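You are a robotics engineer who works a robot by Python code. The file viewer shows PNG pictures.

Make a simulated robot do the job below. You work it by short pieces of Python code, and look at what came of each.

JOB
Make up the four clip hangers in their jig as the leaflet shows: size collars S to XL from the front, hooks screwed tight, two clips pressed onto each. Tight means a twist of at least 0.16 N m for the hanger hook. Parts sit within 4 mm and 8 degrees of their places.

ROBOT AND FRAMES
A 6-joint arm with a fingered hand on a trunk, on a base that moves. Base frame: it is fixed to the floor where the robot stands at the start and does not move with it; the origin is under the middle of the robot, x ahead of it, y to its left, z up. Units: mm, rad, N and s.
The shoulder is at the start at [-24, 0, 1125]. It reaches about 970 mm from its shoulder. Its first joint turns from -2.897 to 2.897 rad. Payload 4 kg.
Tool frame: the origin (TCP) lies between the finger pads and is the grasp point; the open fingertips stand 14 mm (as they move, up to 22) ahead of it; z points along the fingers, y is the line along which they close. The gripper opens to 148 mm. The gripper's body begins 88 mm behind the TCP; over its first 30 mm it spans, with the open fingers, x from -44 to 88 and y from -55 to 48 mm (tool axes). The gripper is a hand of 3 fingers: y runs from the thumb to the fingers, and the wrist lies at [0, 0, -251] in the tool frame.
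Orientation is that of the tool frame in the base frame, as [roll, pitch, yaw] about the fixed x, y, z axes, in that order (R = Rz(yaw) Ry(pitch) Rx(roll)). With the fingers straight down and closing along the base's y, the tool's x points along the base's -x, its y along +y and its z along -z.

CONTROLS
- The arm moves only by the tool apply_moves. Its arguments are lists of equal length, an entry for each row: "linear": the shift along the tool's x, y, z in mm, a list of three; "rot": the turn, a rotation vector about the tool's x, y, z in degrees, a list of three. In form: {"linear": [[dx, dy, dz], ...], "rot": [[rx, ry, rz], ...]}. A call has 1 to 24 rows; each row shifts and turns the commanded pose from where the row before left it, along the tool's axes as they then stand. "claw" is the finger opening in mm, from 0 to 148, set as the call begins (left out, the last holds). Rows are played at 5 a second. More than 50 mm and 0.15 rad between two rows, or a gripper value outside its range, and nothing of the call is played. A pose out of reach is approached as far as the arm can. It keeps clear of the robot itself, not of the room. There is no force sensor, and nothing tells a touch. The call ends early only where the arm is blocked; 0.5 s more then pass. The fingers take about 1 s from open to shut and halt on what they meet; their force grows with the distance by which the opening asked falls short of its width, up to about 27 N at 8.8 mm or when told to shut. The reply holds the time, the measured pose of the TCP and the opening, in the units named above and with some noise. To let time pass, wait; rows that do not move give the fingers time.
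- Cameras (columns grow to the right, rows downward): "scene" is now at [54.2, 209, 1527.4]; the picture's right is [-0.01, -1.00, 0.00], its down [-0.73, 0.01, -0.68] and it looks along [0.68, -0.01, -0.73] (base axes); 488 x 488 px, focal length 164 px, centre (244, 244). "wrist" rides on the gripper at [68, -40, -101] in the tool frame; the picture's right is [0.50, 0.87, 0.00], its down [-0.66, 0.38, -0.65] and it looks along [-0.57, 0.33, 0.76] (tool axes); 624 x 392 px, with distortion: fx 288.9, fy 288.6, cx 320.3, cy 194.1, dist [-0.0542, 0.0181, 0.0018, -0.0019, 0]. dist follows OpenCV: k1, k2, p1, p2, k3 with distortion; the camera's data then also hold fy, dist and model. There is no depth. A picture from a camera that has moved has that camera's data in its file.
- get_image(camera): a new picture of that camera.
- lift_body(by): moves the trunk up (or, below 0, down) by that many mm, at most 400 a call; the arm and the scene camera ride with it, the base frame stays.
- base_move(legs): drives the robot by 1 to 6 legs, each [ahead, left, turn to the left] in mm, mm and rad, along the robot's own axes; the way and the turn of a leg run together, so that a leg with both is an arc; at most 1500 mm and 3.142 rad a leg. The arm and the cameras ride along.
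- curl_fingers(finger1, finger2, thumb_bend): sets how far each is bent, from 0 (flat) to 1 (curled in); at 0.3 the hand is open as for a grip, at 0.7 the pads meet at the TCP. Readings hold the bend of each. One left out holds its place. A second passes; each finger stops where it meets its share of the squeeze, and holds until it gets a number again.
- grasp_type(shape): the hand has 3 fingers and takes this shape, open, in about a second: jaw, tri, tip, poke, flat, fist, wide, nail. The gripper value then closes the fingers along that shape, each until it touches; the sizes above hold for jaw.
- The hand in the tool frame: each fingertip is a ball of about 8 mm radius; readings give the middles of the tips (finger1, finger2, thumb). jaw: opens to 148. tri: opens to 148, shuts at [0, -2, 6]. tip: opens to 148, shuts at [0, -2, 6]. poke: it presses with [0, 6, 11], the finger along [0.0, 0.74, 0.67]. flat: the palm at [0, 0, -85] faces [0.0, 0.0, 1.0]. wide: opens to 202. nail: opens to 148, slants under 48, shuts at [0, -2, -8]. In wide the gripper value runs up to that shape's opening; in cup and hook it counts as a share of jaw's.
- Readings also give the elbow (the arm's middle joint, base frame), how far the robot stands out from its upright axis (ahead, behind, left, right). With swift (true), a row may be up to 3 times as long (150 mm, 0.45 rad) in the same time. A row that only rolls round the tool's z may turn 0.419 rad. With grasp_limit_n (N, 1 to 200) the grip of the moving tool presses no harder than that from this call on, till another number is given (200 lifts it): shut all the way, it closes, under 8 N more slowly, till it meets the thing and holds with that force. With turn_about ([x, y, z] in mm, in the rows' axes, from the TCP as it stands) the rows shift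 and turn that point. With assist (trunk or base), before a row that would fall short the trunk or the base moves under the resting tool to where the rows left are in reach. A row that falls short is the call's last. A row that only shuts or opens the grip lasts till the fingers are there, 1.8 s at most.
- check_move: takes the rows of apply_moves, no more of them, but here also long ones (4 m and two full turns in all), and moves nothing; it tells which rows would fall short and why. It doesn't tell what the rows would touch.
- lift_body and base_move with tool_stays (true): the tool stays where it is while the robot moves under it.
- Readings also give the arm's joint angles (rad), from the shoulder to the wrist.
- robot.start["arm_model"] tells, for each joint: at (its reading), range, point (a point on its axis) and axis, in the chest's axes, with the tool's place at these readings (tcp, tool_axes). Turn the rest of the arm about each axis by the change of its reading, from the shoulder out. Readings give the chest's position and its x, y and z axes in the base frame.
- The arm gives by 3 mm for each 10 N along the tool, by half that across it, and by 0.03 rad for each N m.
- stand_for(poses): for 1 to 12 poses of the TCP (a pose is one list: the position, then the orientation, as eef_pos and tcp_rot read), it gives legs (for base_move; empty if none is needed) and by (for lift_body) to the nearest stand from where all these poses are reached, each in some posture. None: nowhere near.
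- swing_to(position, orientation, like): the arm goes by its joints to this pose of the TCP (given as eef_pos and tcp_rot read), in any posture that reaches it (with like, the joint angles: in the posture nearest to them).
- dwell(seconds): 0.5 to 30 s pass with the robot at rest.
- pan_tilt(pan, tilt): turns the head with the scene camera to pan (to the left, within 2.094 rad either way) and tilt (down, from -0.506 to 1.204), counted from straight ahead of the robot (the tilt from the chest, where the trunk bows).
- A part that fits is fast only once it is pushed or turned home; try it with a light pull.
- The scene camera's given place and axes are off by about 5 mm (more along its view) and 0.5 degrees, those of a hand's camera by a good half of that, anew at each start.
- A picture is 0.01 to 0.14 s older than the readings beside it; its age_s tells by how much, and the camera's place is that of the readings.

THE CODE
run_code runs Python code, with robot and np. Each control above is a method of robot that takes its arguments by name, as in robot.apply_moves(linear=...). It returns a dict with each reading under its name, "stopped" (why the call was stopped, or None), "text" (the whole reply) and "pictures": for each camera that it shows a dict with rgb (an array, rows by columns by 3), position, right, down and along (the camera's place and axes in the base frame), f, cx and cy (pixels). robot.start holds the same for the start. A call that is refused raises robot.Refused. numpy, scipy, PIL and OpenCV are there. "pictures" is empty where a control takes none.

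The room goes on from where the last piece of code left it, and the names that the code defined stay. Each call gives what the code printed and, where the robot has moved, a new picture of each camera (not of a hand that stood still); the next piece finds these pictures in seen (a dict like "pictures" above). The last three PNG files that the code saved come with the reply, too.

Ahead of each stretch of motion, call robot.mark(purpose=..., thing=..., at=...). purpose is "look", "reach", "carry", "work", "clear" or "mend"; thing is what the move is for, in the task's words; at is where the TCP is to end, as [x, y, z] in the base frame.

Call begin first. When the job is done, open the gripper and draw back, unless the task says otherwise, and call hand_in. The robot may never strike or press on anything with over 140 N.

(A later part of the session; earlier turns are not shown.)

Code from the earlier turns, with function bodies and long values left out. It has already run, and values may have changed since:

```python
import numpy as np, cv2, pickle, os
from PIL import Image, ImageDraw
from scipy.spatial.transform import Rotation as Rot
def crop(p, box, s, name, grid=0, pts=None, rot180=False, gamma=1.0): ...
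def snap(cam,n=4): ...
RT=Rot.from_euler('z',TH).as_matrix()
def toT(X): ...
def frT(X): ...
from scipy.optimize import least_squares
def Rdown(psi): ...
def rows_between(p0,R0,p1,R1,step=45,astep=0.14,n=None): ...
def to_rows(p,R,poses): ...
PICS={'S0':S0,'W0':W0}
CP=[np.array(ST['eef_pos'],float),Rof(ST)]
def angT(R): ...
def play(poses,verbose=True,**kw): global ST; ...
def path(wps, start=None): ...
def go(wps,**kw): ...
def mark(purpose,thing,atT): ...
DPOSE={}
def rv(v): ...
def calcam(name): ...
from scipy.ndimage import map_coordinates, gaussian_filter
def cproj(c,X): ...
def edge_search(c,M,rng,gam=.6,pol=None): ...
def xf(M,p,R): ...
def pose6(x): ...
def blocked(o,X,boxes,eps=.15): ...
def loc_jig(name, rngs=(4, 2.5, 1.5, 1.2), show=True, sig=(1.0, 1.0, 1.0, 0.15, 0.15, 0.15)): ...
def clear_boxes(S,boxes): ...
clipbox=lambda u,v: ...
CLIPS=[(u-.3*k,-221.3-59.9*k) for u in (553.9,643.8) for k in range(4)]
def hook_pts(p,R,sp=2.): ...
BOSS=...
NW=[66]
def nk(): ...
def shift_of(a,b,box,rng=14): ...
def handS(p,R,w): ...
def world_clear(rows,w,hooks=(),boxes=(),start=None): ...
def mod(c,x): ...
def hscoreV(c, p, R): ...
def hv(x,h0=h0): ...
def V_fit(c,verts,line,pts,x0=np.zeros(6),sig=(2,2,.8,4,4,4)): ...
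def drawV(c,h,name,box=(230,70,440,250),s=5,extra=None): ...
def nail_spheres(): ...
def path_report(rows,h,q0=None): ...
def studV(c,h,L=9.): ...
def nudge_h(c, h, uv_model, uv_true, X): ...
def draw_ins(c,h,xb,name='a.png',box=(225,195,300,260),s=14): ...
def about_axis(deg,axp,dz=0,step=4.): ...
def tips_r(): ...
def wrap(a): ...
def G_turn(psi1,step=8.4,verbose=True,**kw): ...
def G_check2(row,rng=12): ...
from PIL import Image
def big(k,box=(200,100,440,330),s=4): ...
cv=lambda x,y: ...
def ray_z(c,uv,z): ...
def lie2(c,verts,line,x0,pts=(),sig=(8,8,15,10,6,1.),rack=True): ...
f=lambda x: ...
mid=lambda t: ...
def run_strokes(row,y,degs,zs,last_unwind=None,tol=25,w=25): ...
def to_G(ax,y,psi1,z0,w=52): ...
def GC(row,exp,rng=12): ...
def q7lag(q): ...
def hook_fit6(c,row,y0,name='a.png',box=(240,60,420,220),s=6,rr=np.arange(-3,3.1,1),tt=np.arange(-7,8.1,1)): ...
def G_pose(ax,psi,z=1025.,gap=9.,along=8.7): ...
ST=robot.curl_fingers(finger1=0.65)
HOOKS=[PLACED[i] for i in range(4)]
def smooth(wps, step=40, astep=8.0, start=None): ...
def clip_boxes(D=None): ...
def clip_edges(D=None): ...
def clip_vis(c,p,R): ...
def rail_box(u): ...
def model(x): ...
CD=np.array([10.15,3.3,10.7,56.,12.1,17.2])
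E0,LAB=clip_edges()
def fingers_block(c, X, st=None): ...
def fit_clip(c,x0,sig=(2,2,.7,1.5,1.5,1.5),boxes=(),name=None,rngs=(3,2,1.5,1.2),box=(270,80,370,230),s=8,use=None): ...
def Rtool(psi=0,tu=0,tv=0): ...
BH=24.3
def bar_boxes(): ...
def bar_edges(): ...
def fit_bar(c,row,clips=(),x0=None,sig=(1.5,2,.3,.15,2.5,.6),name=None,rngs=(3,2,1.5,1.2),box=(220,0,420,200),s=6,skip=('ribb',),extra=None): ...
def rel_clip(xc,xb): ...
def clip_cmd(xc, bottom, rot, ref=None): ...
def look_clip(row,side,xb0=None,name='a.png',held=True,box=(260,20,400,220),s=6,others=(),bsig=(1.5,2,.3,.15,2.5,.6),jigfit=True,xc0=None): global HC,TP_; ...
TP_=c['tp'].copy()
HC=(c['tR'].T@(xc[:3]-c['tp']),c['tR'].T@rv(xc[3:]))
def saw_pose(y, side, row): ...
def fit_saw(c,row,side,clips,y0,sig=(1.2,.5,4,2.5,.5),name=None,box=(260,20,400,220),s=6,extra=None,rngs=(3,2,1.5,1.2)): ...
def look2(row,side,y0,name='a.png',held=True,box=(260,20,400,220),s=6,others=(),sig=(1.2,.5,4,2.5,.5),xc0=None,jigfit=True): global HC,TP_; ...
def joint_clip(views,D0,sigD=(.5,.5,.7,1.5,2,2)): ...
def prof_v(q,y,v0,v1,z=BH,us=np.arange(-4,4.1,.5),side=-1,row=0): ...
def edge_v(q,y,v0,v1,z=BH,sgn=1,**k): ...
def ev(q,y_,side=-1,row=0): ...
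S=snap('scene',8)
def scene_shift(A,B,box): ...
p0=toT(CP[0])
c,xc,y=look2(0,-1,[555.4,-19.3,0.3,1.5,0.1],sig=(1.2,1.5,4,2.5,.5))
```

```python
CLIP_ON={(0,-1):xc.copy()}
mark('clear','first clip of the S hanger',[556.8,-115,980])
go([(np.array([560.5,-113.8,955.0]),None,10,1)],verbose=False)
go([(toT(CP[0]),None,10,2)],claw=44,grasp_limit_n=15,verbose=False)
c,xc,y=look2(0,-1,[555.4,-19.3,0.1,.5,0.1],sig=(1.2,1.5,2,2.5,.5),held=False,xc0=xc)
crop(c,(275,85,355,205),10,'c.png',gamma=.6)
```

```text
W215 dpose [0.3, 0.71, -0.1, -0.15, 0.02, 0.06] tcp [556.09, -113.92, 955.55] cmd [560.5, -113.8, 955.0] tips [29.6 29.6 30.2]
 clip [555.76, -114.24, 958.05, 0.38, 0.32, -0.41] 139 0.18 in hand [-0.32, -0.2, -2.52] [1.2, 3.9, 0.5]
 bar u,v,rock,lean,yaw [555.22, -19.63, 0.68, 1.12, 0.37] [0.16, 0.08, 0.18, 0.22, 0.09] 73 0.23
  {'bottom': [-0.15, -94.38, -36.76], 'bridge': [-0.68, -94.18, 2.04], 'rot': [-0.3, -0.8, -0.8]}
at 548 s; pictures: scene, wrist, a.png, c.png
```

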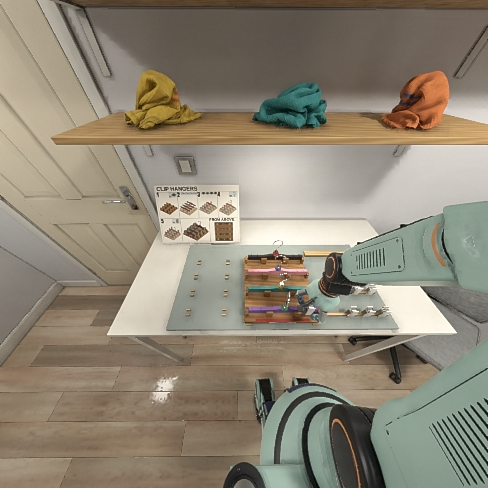

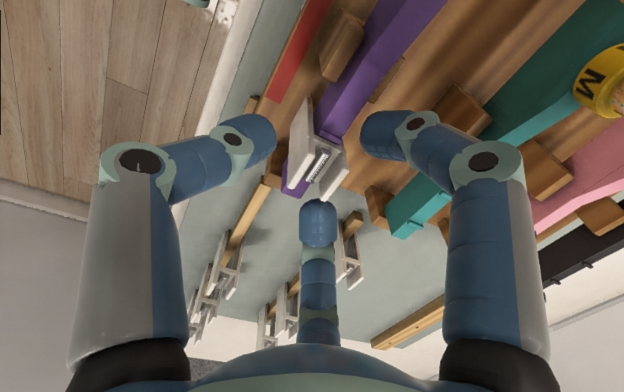

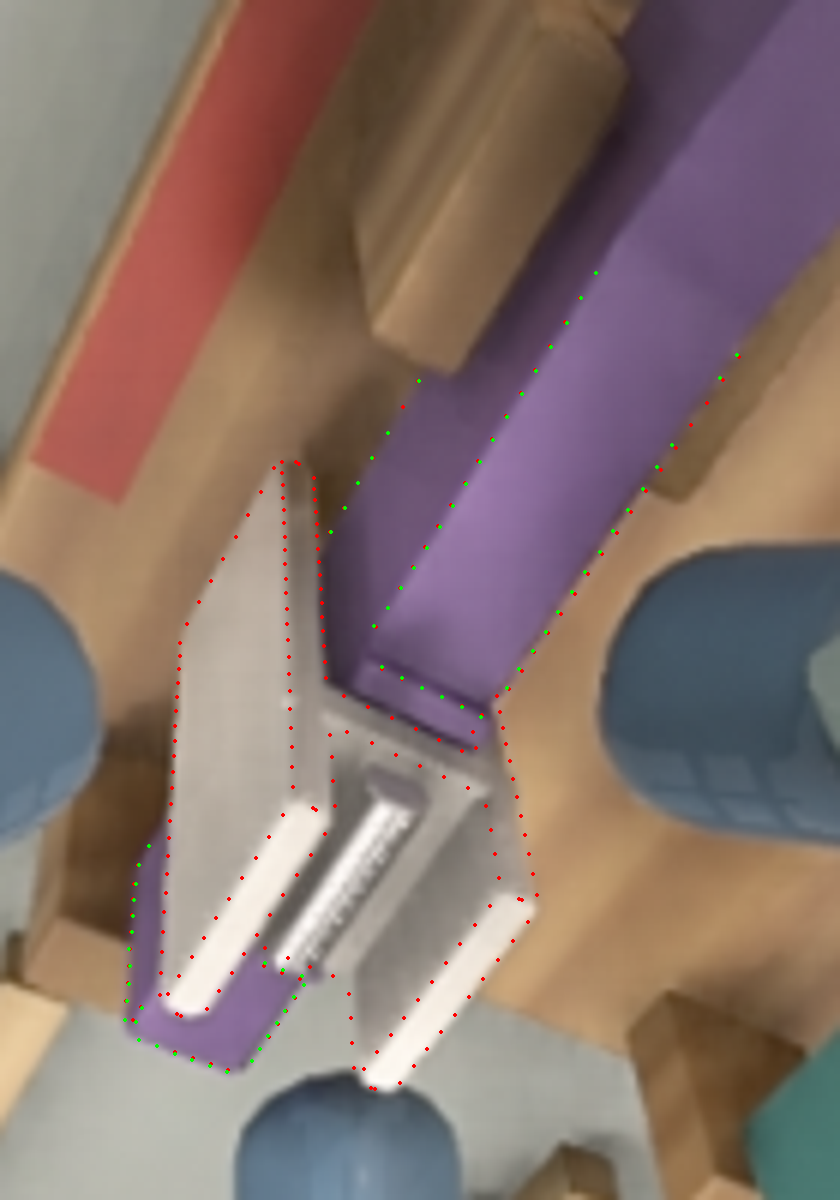

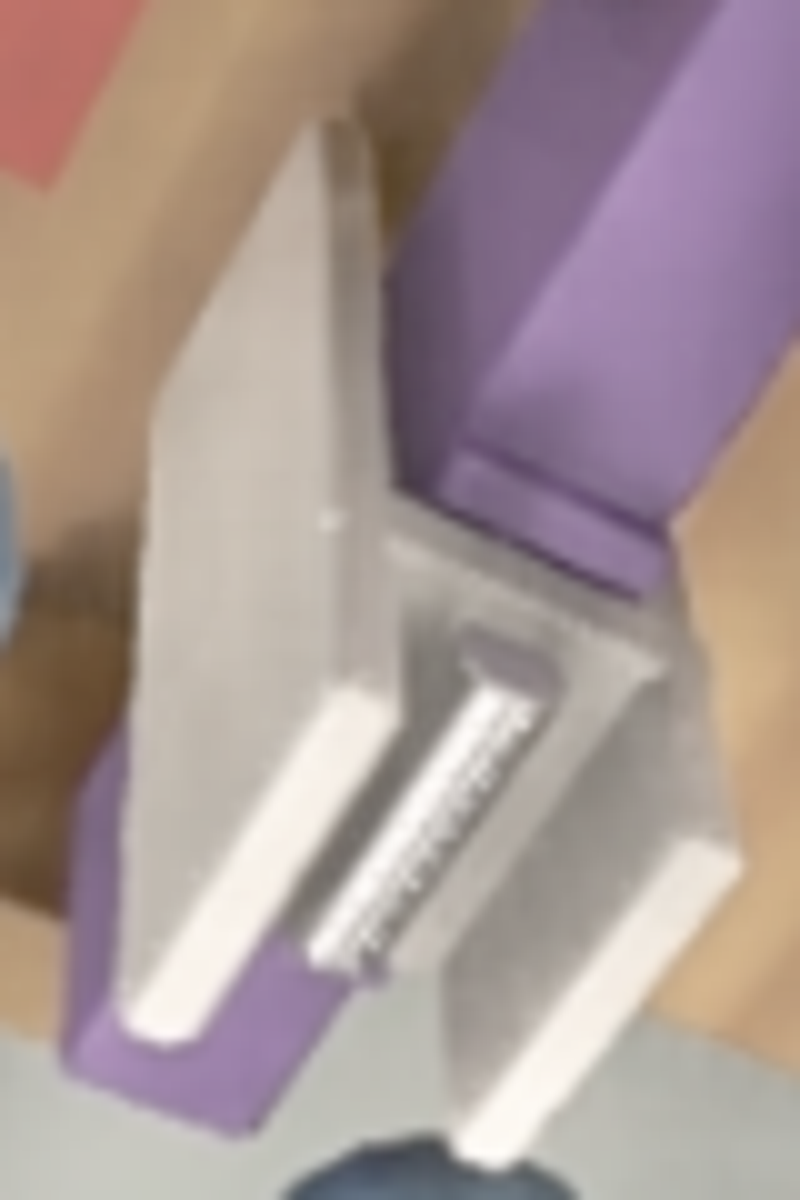

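```python
CLIPS=[(u+.35,v+.45) for u,v in CLIPS]
LEFT=set(range(1,8))
def hover_clip(i,via,purpose_thing):
    u,v=CLIPS[i]; mark('reach',purpose_thing,[u+1.1,v,926.5])
    rows=path(via+[(np.array([u+4.7,v+6,968.]),0,45),(np.array([u+4.7,v+.3,950.]),0,45)])
    print('clear',world_clear([(p-frT([3.5,0,0]),R) for p,R in rows],44,HOOKS,[clipbox(*CLIPS[j]) for j in LEFT]))
    play(rows,claw=44,verbose=False); return see_clip(i)
def see_clip(i,name='a.png',held=False):
    global HC,TP_
    u,v=CLIPS[i]; k=nk(); c=calcam(k); TP_=c['tp'].copy()
    if held:
        x,ii=fit_clip(c,np.r_[c['tp']+[-.9,.3,2.4],0,1,0],sig=(2,2,1,1.5,2,3),boxes=rail_box(u),name=name); HC=(c['tR'].T@(x[:3]-c['tp']),c['tR'].T@rv(x[3:]))
    else: x,ii=fit_clip(c,[u,v,928.6,0,0,-.3],sig=(2,2,.7,.3,.3,.5),boxes=rail_box(u),name=name,rngs=(4,2.5,1.5,1.2),box=(270,60,370,230),s=6)
    print(k,'clip',np.round(x,2).tolist(),ii['n'],ii['med'],'tcp',np.round(c['tp'],2).tolist(),'cmd',np.round(toT(CP[0]),1).tolist(),'rel',np.round(x[:3]-c['tp'],2).tolist(),'tips',tips_r()); return x,c
p0=toT(CP[0])
play(path([(p0+[0,0,26],0,26)]),verbose=False)
x,c=hover_clip(1,[(np.array([559.5,-150,992.]),0,45),(np.array([558.8,-240,985.]),0,46)],'second clip for the S hanger')
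```

```text
clear [65.  12.5]
W216 clip [554.38, -280.64, 928.2, 0.34, 0.14, -0.13] 173 0.15 tcp [553.2, -280.63, 951.15] cmd [558.7, -280.5, 950.0] rel [1.18, -0.01, -22.95] tips [29.6 30.1 30.2]
at 550 s; pictures: scene, wrist, a.png
```

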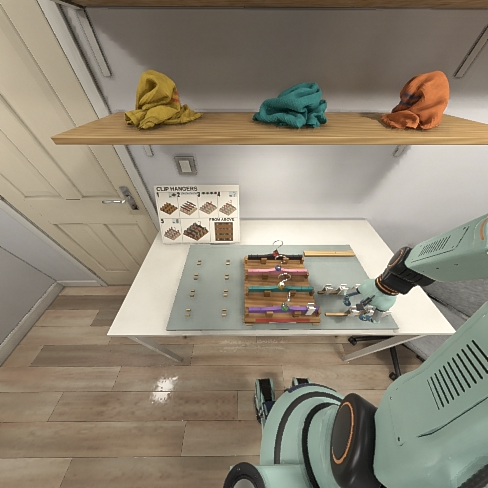

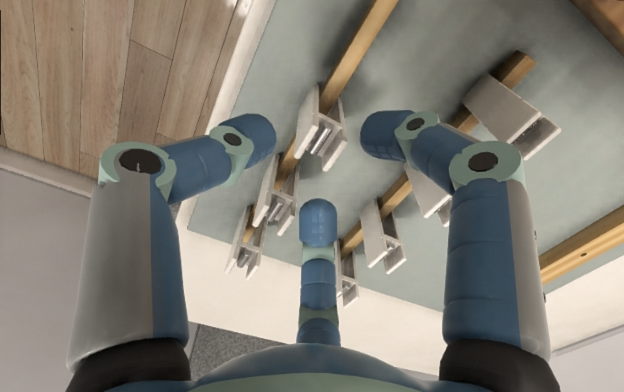

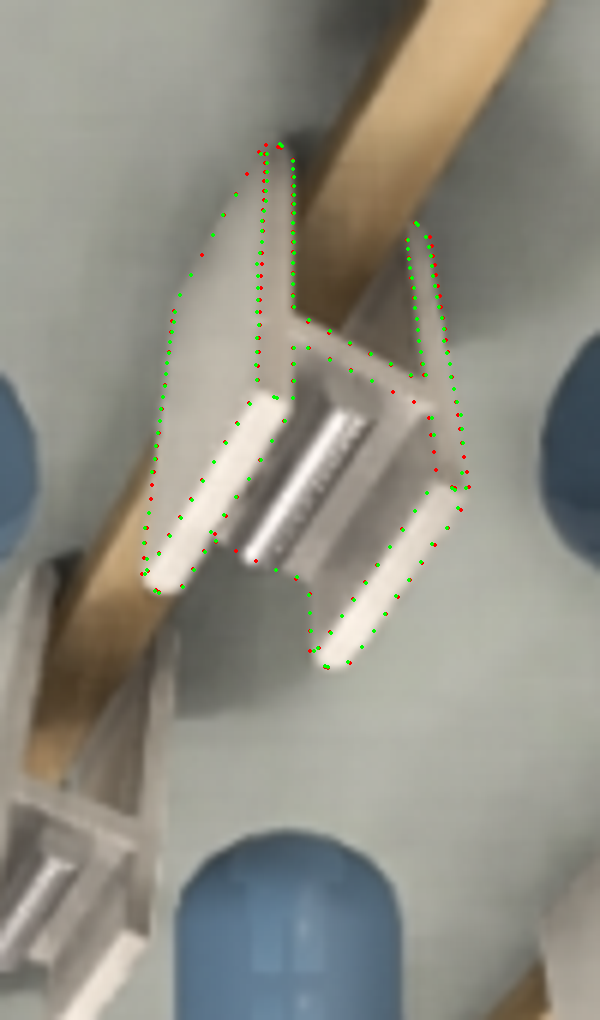

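```python
def grab_clip(i,x,c,du=-.4,dv=-.2):
    rel=x[:3]-c['tp']; d=rel-[-1.1,.3,2.0]+[du,dv,0]; p0=toT(CP[0])
    go([(p0+[d[0],d[1],-11],0,20),(p0+d,0,20)],claw=38,verbose=False)
    x,c=see_clip(i,name=None); rel=x[:3]-c['tp']; e=rel-[-1.1,.3,2.0]
    if abs(e[0])>1.3 or abs(e[1])>2:
        go([(toT(CP[0])+[e[0],e[1],0],0,20)],verbose=False); print('nudged',e)
    go([(toT(CP[0]),None,10,1)],claw=12,grasp_limit_n=15,verbose=False)
    LEFT.discard(i); return see_clip(i,held=True)
x,c=grab_clip(1,x,c)
```

```text
W217 clip [554.15, -280.64, 928.04, 0.23, 0.29, -0.28] 144 0.15 tcp [556.95, -280.79, 924.62] cmd [560.5, -281.0, 925.1] rel [-2.8, 0.14, 3.43] tips [23.1 22.9 25.2]
nudged [-1.7 -0.2  1.4]
W218 clip [553.31, -278.16, 927.89, -3.44, -1.42, -1.33] 88 0.21 tcp [555.21, -281.15, 925.44] cmd [558.8, -281.1, 925.1] rel [-1.9, 2.99, 2.45] tips [18.  17.6 15. ]
at 553 s; pictures: scene, wrist, a.png
```

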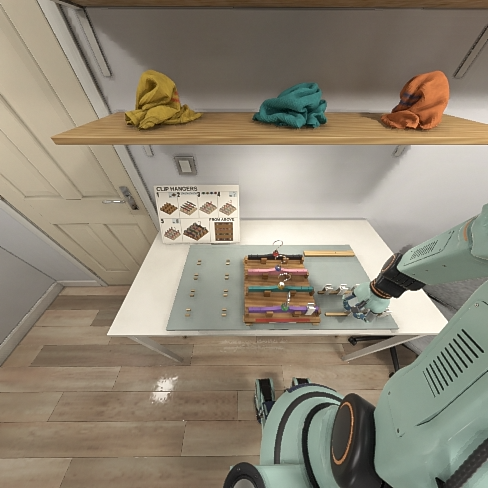

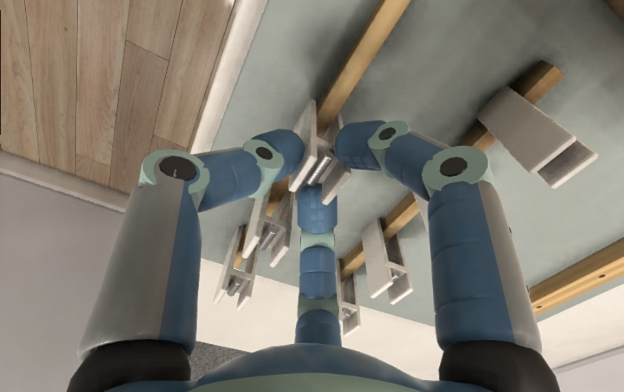

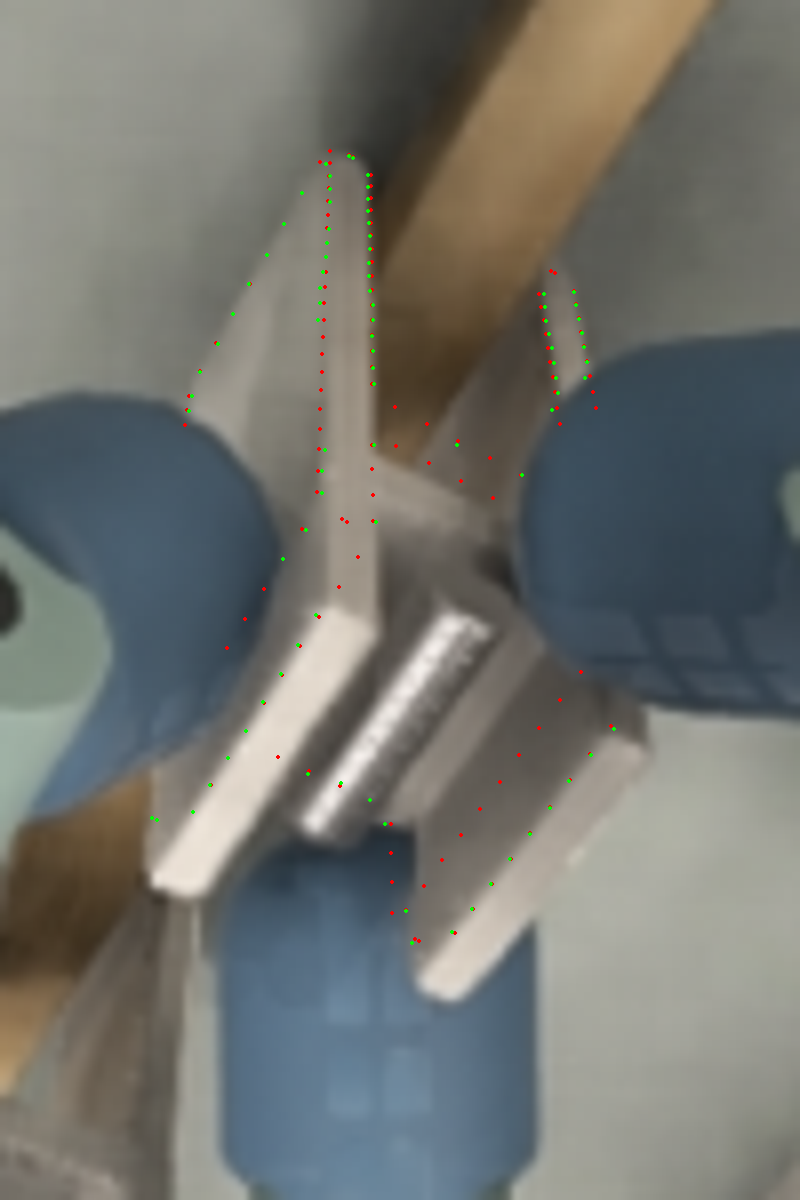

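```python
def clip_score(c,x,boxes=()):
    p,R=pose6(x); M=xf(E0,p,R); m=clip_vis(c,p,R)&~fingers_block(c,M[:,:3])
    if len(boxes): m&=~blocked(c['position'],M[:,:3],boxes)
    q,nrm,ok,g=edge_search(c,M[m],1.2); e=np.abs(((cproj(c,M[m][:,:3])-q)*nrm).sum(1)); return float((ok*(e<.5)*np.minimum(g,10)/10).sum())
def fit_clip_multi(c,x0,boxes=(),name=None,dus=(-1.5,0,1.5,3),dzs=(-1.5,0,2),dvs=(0,),**k):
    res=[]
    for du in dus:
        for dz in dzs:
            for dv in dvs:
                s=np.array(x0,float)+[du,dv,dz,0,du*.8,0]; x,i=fit_clip(c,s,sig=(2,2,2,2,3,3),boxes=boxes); res.append((clip_score(c,x,boxes),x))
    res.sort(key=lambda r:-r[0]); x,i=fit_clip(c,res[0][1],sig=(2,2,2,2,3,3),boxes=boxes,name=name,rngs=(1.5,1.2),**k); i['score']=round(res[0][0]); return x,i
x,ii=fit_clip_multi(c,np.r_[c['tp']+[-.9,.3,2.4],0,1,0],boxes=rail_box(553.9),name='a.png'); print(np.round(x,2),ii['n'],ii['med'],ii['score'],np.round(x[:3]-c['tp'],2),ST['fingertips'])
HC=(c['tR'].T@(x[:3]-c['tp']),c['tR'].T@rv(x[3:]))
```

```text
[ 555.8 -281.   930.     0.7    1.6    0.2] 123 0.18 103 [0.6 0.1 4.5] [[16.2, 7.9, 5.9], [-15.7, 8.0, 4.5], [-0.6, -15.0, 5.0]]
at 553 s; pictures: a.png
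```

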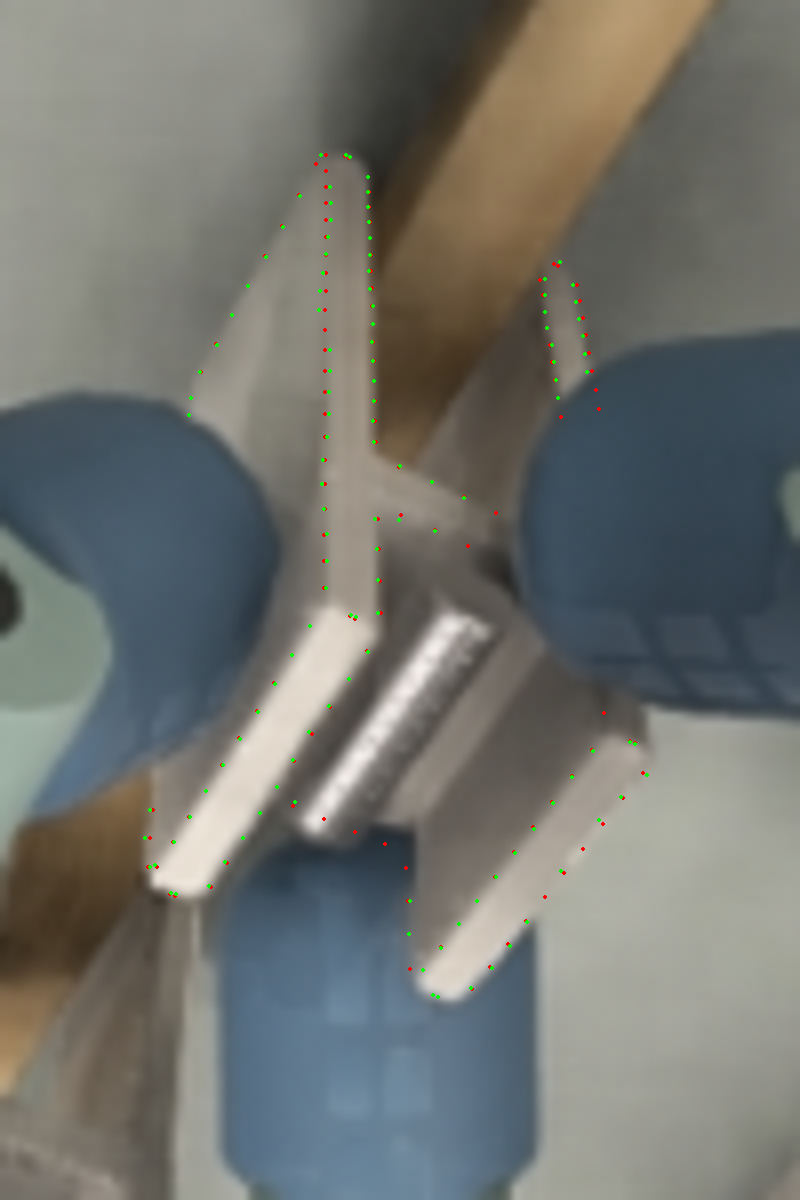

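```python
def jig_obst():
    B=[]
    for r in range(4):
        u=BOSS[r][0]; v=BOSS[r][1]
        B+=[([u-7,v-126,892],[u+7,v+126,941.3]),([u-7,v-46,892],[u+7,v+46,948]),([u-12,v-12,940],[u+12,v+12,972])]
    for xc_ in CLIP_ON.values(): B.append(([xc_[0]-10.5,xc_[1]-11,900],[xc_[0]+10.5,xc_[1]+11,958.3]))
    return B+[clipbox(*CLIPS[j]) for j in LEFT]
def carry_clear(rows,off=(3.7,0.3,-.3)):
    Pk=np.vstack([hook_pts(np.array(p,float),R,2.) for p,R in HOOKS]); B=jig_obst(); out=[]; prev=CP
    for p,R in rows:
        m=[99,99,99,99]
        for q,Q in rows_between(prev[0],prev[1],p,R,n=5):
            t=toT(q)-off; Rt=RT.T@Q; X=(E0[:,:3]@HC[1].T+HC[0])@Rt.T+t; H=handS(t,Rt,26)
            m=np.minimum(m,[np.linalg.norm(X[:,None]-Pk[None],axis=2).min()-1.7,clear_boxes(np.c_[X,np.zeros(len(X))],B),(np.linalg.norm(H[:,None,:3]-Pk[None],axis=2)-H[:,3:4]-1.7).min(),clear_boxes(H,B)])
        out.append(m); prev=(p,R)
    return np.round(out,0)
def hover_cmd(row,side,u=None,v=None,h=6.,off=(3.7,0.3,-.3)):
    u=BOSS[row][0]-side*0.4 if u is None else u; v=BOSS[row][1] if v is None else v
    Rt=rv([0,0,-.2])@HC[1].T; tp=np.array([u,v+side*95.25,939.2+h+CD[3]])-Rt@HC[0]
    return frT(tp+off),RT@Rt
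def blend(rows,Rend,n0=2):
    n=len(rows); R0=rows[0][1]; w=Rot.from_matrix(Rend@R0.T).as_rotvec()
    return [(p,Rot.from_rotvec(w*np.clip((k-n0)/(n-2-n0),0,1)).as_matrix()@R0) for k,(p,R) in enumerate(rows)]
print(BOSS)
hv_=hover_cmd(0,1,u=555.3,v=-19.6); ph=toT(hv_[0]); p0=toT(CP[0]); print(ph,angT(hv_[1]))
rows=path([(p0+[0,0,14],0,14)])
rows+=smooth([(p0+[-2,12,50],0),(np.array([530,-170,1020.]),0),(np.array([503,-70,1040.]),0),(np.array([500,-10,1042.]),0),(np.array([520,52,1030.]),0),(ph+[-3,-1,12],0)],step=42,start=rows[-1])
rows+=[(hv_[0],Rdown(0))]; rows=blend(rows,hv_[1])
for (p,R),m in zip(rows,carry_clear(rows)): print(np.round(toT(p)),m)
L,A=to_rows(CP[0],CP[1],rows); print(robot.check_move(linear=L,rot=A)['text'])
```

```text
{0: array([555.4, -19.1, 963. ]), 1: array([635. , -19.4, 963. ]), 2: array([714.3, -20.7, 963. ]), 3: array([794.4, -21.6, 963. ])}
[558.6  75.8 996.4] [-0.76, 1.68, -0.49]
[ 559. -281.  939.] [99. 38. 99. 12.]
[ 557. -268.  976.] [99. 40. 99. 24.]
[ 549. -237.  998.] [99. 57. 99. 58.]
[ 539. -201. 1011.] [99. 49. 99. 66.]
[ 529. -165. 1021.] [99. 34. 93. 53.]
[ 517. -128. 1031.] [99. 27. 65. 53.]
[ 506.  -91. 1038.] [70. 34. 40. 64.]
[ 502.  -52. 1041.] [38. 41. 21. 63.]
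[ 500.  -13. 1042.] [28. 40. 19. 64.]
[ 507.   25. 1038.] [25. 37. 15. 60.]
[ 525.   58. 1027.] [37. 38. 15. 57.]
[ 556.   75. 1008.] [62. 16. 30. 53.]
[559.  76. 996.] [76.  4. 43. 41.]
every row is in reach
fingertips at the last pose, as now bent (base frame): [[512.0, 252.0, 993.0], [521.0, 221.0, 993.0], [495.0, 230.0, 993.0]]
at 553 s; pictures: scene, wrist
```

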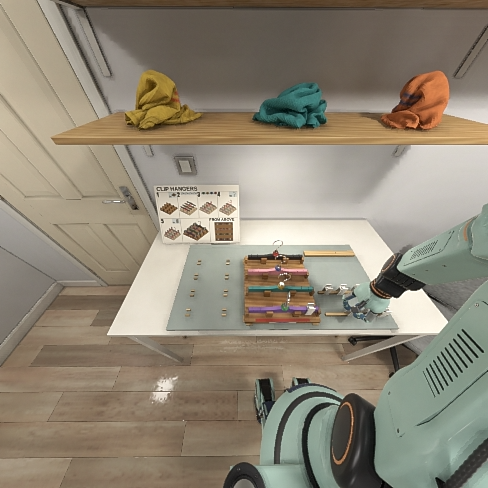

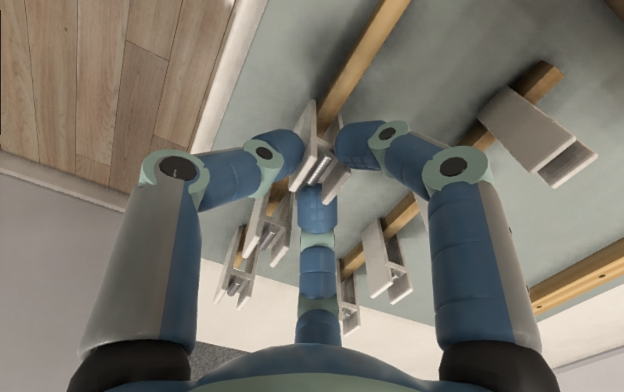

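```python
mark('carry','clip to the left seat of the S hanger',[555,75.7,953.5])
play(rows,verbose=False)
def look3(row,side,y0,held=True,xc0=None,multi=False,sig=(1.2,1.2,2,2.5,.5),rocks=None,name='a.png',box=(260,20,400,220),jigfit=True):
    global TP_,HC
    k=nk(); c=loc_jig(k,show=False) if jigfit else calcam(k); TP_=c['tp'].copy()
    x0=np.r_[c['tp']+c['tR']@HC[0],np.degrees(Rot.from_matrix(c['tR']@HC[1]).as_rotvec())] if held else np.array(xc0,float)
    pb=np.array([y0[0],y0[1],914.9]); bx=[(pb+[-6,-125,0],pb+[6,125,BH],'b')]
    xc,ic=fit_clip_multi(c,x0,boxes=bx,dus=(-1,0,1) if multi else (0,),dzs=(-1,1) if multi else (0,),dvs=(-1,0,1) if multi else (0,))
    if held: HC=(c['tR'].T@(xc[:3]-c['tp']),c['tR'].T@rv(xc[3:]))
    oth=[v for kk,v in CLIP_ON.items() if kk!=(row,side)]; best=None
    for r0 in (rocks or [y0[2]]):
        for dv in (0,-1.2,1.2):
            s=np.array(y0,float); s[2]=r0; s[1]+=dv
            y,iy=fit_saw(c,row,side,[xc]+oth,s,sig=sig); e=np.linalg.norm(iy['q'][:,None]-iy['uv'][None],axis=2).min(1); sc=(e<.45).sum()-.3*abs(dv)
            if best is None or sc>best[0]: best=(sc,y)
    y,iy=fit_saw(c,row,side,[xc]+oth,best[1],sig=sig,name=name,box=box,extra=ic['uv'],rngs=(1.5,1.2))
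    print(k,'dpose',np.round(DPOSE.get(k,np.zeros(6)),2).tolist(),c.get('jfit',{}).get('n'),'tcp',np.round(c['tp'],2).tolist(),'cmd',np.round(toT(CP[0]),1).tolist(),'tips',tips_r())
    print(' clip',np.round(xc,2).tolist(),ic['n'],ic['med'],ic['score'],'rel',np.round(xc[:3]-c['tp'],2).tolist(),np.round(np.degrees(Rot.from_matrix((RT.T@Rdown(0))@HC[1]).as_rotvec()),1).tolist())
    print(' bar u,v,rock,lean,yaw',np.round(y,2).tolist(),iy['sd'],iy['n'],iy['med']); print(' ',rel_clip(xc,saw_pose(y,side,row)))
    return c,xc,y
c,xc,y=look3(0,1,[555.3,-19.6,0.01,1,0.2],multi=True,sig=(1.2,1.2,.1,2.5,.5))
```

```text
W219 dpose [-0.7, -0.79, -0.7, -0.12, 0.0, 0.09] 403 tcp [555.2, 73.66, 998.12] cmd [558.6, 75.8, 996.4] tips [18.8 19.2 15.6]
 clip [556.98, 73.53, 1003.23, 0.7, 1.08, -1.21] 135 0.12 127 rel [1.78, -0.13, 5.11] [1.3, 2.8, -0.5]
 bar u,v,rock,lean,yaw [555.66, -18.17, 0.27, 0.13, 0.21] [0.09, 0.07, 0.05, 0.22, 0.03] 110 0.18
  {'bottom': [0.55, 92.24, 8.2], 'bridge': [1.18, 91.57, 46.99], 'rot': [1.0, 0.9, -1.4]}
at 556 s; pictures: scene, wrist, a.png
```

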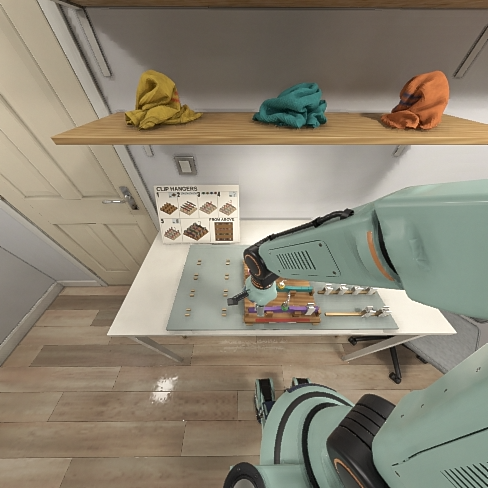

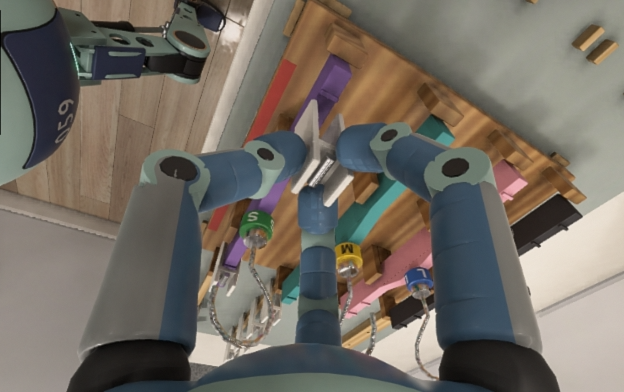

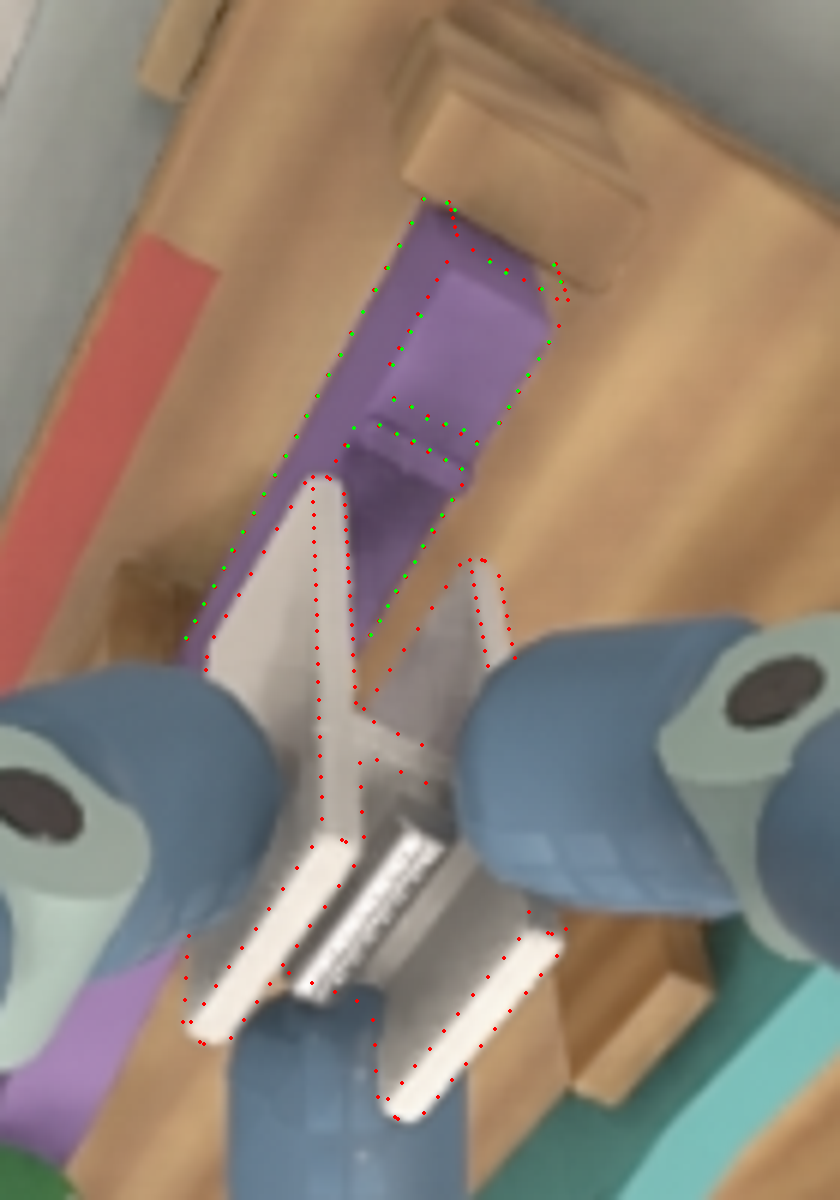

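```python
import matplotlib; 
```

```text
Traceback (most recent call last):
  File "code291", line 1, in <module>
    import matplotlib;
    ^^^^^^^^^^^^^^^^^
ModuleNotFoundError: No module named 'matplotlib'
at 556 s; pictures: none, as the robot has not moved
```

```python
def rect_bar(q,y,side,row,z=BH+2,name='b.png',v0=76,v1=130,s=20,gamma=.65):
    cc=calcam(q); p,R=pose6(saw_pose(y,side,row)); lo,hi=sorted((side*v0,side*v1))
    vs=np.arange(hi,lo,-1/s); us=np.arange(14,-14,-1/s); U,V=np.meshgrid(us,vs,indexing='ij')
    P=np.c_[U.ravel(),V.ravel(),np.full(U.size,z)]@R.T+p; uv=cproj(cc,P); G=255*(np.asarray(cc['rgb'],float)/255)**gamma
    im=np.stack([map_coordinates(G[...,ch],[uv[:,1],uv[:,0]],order=3).reshape(U.shape) for ch in range(3)],-1)
    I=Image.fromarray(im.clip(0,255).astype(np.uint8)); d=ImageDraw.Draw(I)
    for v in range(int(np.ceil(lo)),int(hi)+1):
        X=(hi-v)*s; d.line([X,0,X,20 if v%5==0 else 8],fill=(255,255,0))
        if v%5==0: d.text((X+2,22),str(v),fill=(255,255,0))
    for v in (80,83,107.5,110.5,125):
        X=(hi-side*v)*s; d.line([X,(14-9)*s,X,(14-7)*s],fill=(255,0,0)); d.line([X,(14+7)*s,X,(14+9)*s],fill=(255,0,0))
    for u in (-6,6):
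        for X in range(0,I.width,40): d.line([X,(14-u)*s,X+4,(14-u)*s],fill=(255,0,0))
    if name: I.save(name)
    return np.array(I)
a=rect_bar('W219',[555.66,-20.3,0.,0.13,0.21],1,0,name=None); b=rect_bar('W219',[555.66,-20.3,0.,0.13,0.21],1,0,z=BH,name=None)
Image.fromarray(np.vstack([a,b])).save('b.png')
crop(c,(205,235,265,310),14,'c.png',gamma=.7)
```

```text
at 556 s; pictures: b.png, c.png
```

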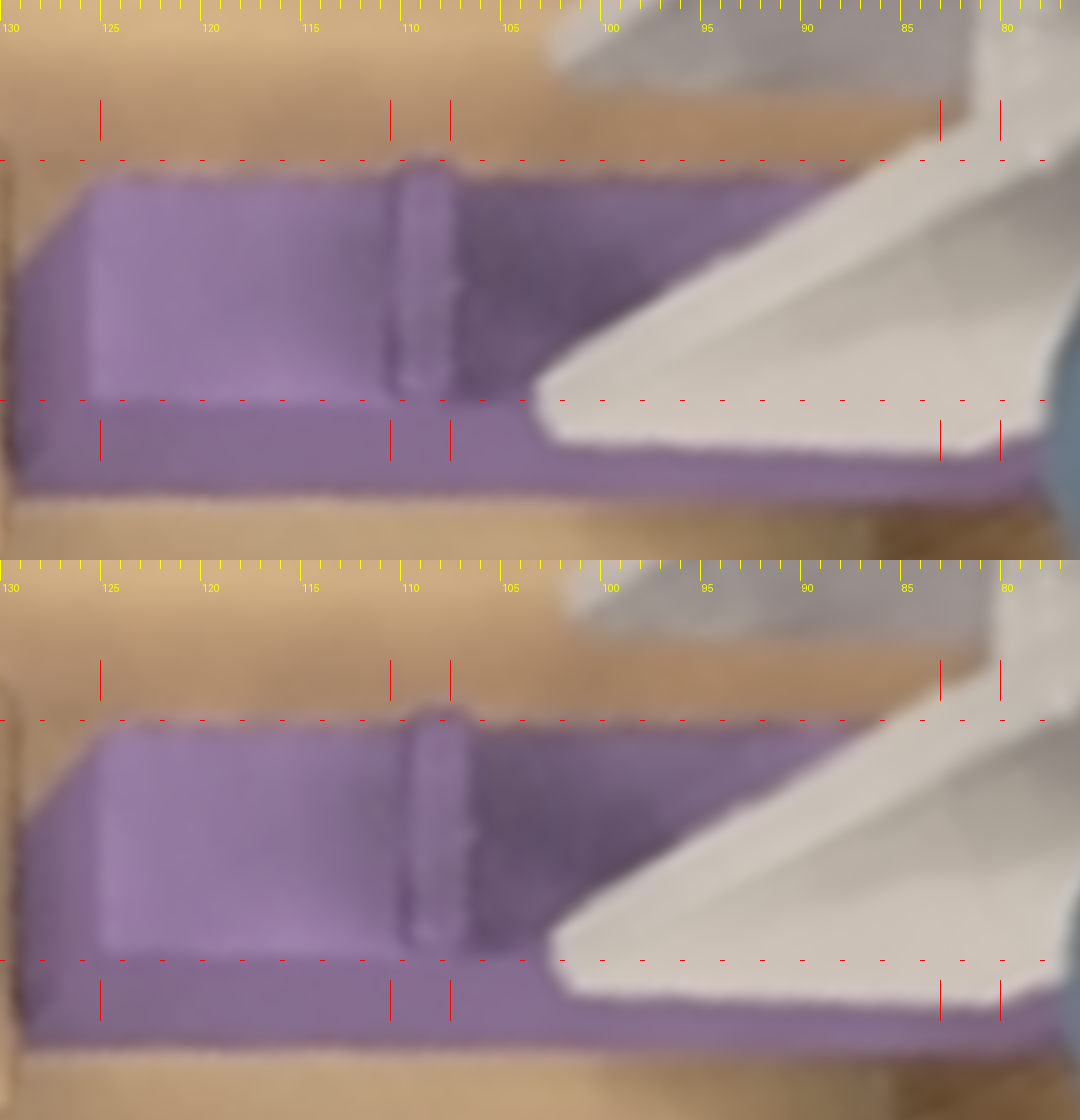

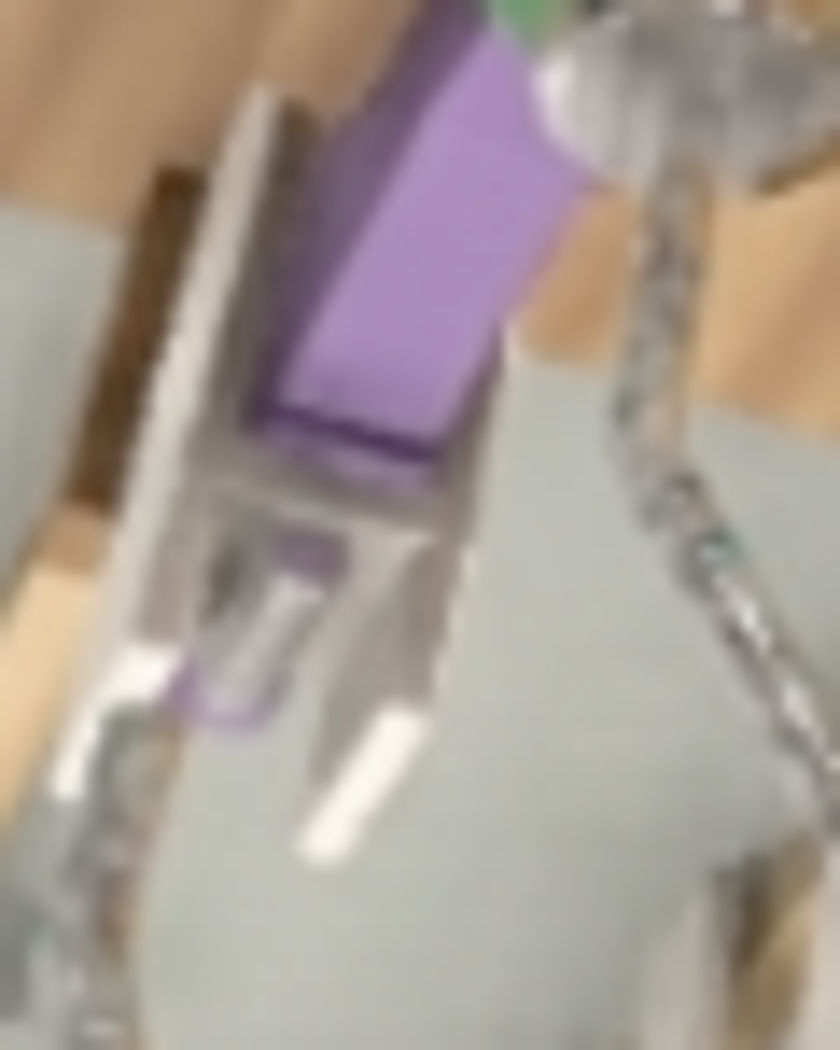

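```python
for z0 in (956,957,958,959):
    x1,i1=fit_clip(c,[555.8,-115.4,z0,0,.3,0.2],sig=(1,.05,2,.2,1,.2),boxes=[(np.array([549.6,-146,914.9]),np.array([561.6,105,941.2]),'b')],name='b.png',box=(205,235,265,310),s=14,rngs=(1.5,1.2,1.0)); print(np.round(x1,2),i1['sd'],i1['n'],i1['med'])
y=np.array([555.7,-20.45,0.,0.13,0.21]); print(rel_clip(xc,saw_pose(y,1,0)))
def seat_pt(y,side,row,h): 
    p,R=pose6(saw_pose(y,side,row)); return p+R@[0,side*95.25,BH+h]
tgt=clip_cmd(xc,seat_pt(y,1,0,2.8),[0,0.,0.1]); print(toT(tgt[0]),angT(tgt[1]))
```

```text
[ 556.  -115.4  958.1   -0.     1.3    0.2] [0.1, 0.05, 0.2, 0.2, 0.33, 0.19] 44 0.13
[ 555.8 -115.4  958.4    0.     0.1    0.2] [0.1, 0.05, 0.19, 0.2, 0.32, 0.19] 50 0.12
[ 555.8 -115.4  958.5    0.     0.1    0.2] [0.1, 0.05, 0.2, 0.2, 0.32, 0.19] 48 0.11
[ 555.7 -115.4  958.6    0.     0.     0.2] [0.1, 0.05, 0.2, 0.2, 0.32, 0.19] 49 0.1
{'bottom': [0.51, 94.67, 8.04], 'bridge': [1.14, 94.19, 46.84], 'rot': [0.7, 0.9, -1.4]}
[557.1  77.  991.1] [0.58, 2.78, -1.14]
at 556 s; pictures: b.png
```

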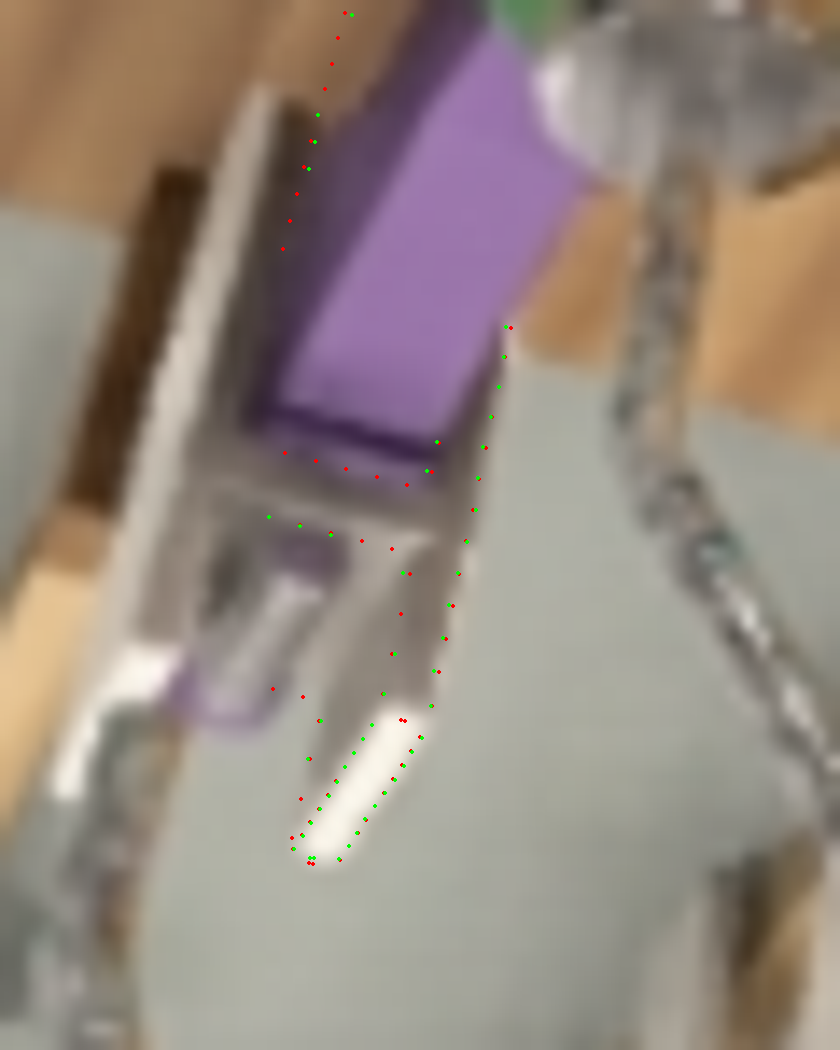

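```python
tgt=clip_cmd(xc,seat_pt(y,1,0,2.8)+[0,-.3,0],[0,0.2,0.0])
play([tgt],verbose=False)
def rib_v(q,y,side,row):
    # bar's v from the far top edge of the rib nearest the camera
    v=107.3 if side>0 else -83.0
    vs,g=prof_v(q,y,v-5,v+6,BH+2,us=np.arange(-4,2.1,.5),side=side,row=row); d=np.gradient(gaussian_filter(g,3))
    m=(vs>v-2.2)&(vs<v+2.0); j=np.where(m)[0][d[m].argmax()]; return round(float(y[1]+vs[j]-v),2),round(float(d[j]*10),1)
def look4(row,side,y0,held=True,xc0=None,multi=False,name='a.png',box=(260,20,400,220),rock=False,jigfit=True):
    # bar's v comes from the rib; u, lean and yaw from its long edges
    global TP_,HC
    k=nk(); c=loc_jig(k,show=False) if jigfit else calcam(k); TP_=c['tp'].copy()
    x0=np.r_[c['tp']+c['tR']@HC[0],np.degrees(Rot.from_matrix(c['tR']@HC[1]).as_rotvec())] if held else np.array(xc0,float)
    pb=np.array([y0[0],y0[1],914.9]); bx=[(pb+[-6,-125,0],pb+[6,125,BH],'b')]
    xc,ic=fit_clip_multi(c,x0,boxes=bx,dus=(-1,0,1) if multi else (0,),dzs=(-1,1) if multi else (0,),dvs=(-1,0,1) if multi else (0,))
    if held: HC=(c['tR'].T@(xc[:3]-c['tp']),c['tR'].T@rv(xc[3:]))
    oth=[v for kk,v in CLIP_ON.items() if kk!=(row,side)]; y=np.array(y0,float)
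    v,g=rib_v(k,y,side,row); y[1]=v
    y,iy=fit_saw(c,row,side,[xc]+oth,y,sig=(1.2,.6 if rock else .05,2 if rock else .02,2.5,.5),name=name,box=box,extra=ic['uv'],rngs=(2,1.5,1.2))
    print(k,'dpose',np.round(DPOSE.get(k,np.zeros(6)),2).tolist(),c.get('jfit',{}).get('n'),'tcp',np.round(c['tp'],2).tolist(),'cmd',np.round(toT(CP[0]),1).tolist(),'tips',tips_r())
    print(' clip',np.round(xc,2).tolist(),ic['n'],ic['med'],ic['score'],'rel',np.round(xc[:3]-c['tp'],2).tolist(),np.round(np.degrees(Rot.from_matrix((RT.T@Rdown(0))@HC[1]).as_rotvec()),1).tolist())
    print(' bar u,v,rock,lean,yaw',np.round(y,2).tolist(),iy['sd'],iy['n'],iy['med'],'rib',v,g); print(' ',rel_clip(xc,saw_pose(y,side,row)))
    return c,xc,y
print(rib_v('W219',y,1,0))
c,xc,y=look4(0,1,y)
```

```text
(-20.25, 23.3)
W220 dpose [0.01, -1.37, -0.41, -0.21, -0.04, 0.09] 396 tcp [554.26, 75.42, 993.21] cmd [557.3, 76.7, 991.1] tips [18.  19.2 15.6]
 clip [555.97, 75.58, 998.37, -0.21, 0.22, 0.01] 131 0.1 122 rel [1.7, 0.16, 5.16] [0.8, 3.0, -0.3]
 bar u,v,rock,lean,yaw [555.78, -20.25, -0.0, 0.05, 0.27] [0.1, 0.04, 0.02, 0.23, 0.04] 86 0.2 rib -20.25 28.1
  {'bottom': [0.4, 95.63, 3.17], 'bridge': [0.51, 95.77, 41.97], 'rot': [-0.2, 0.2, -0.3]}
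at 556 s; pictures: scene, wrist, a.png
```

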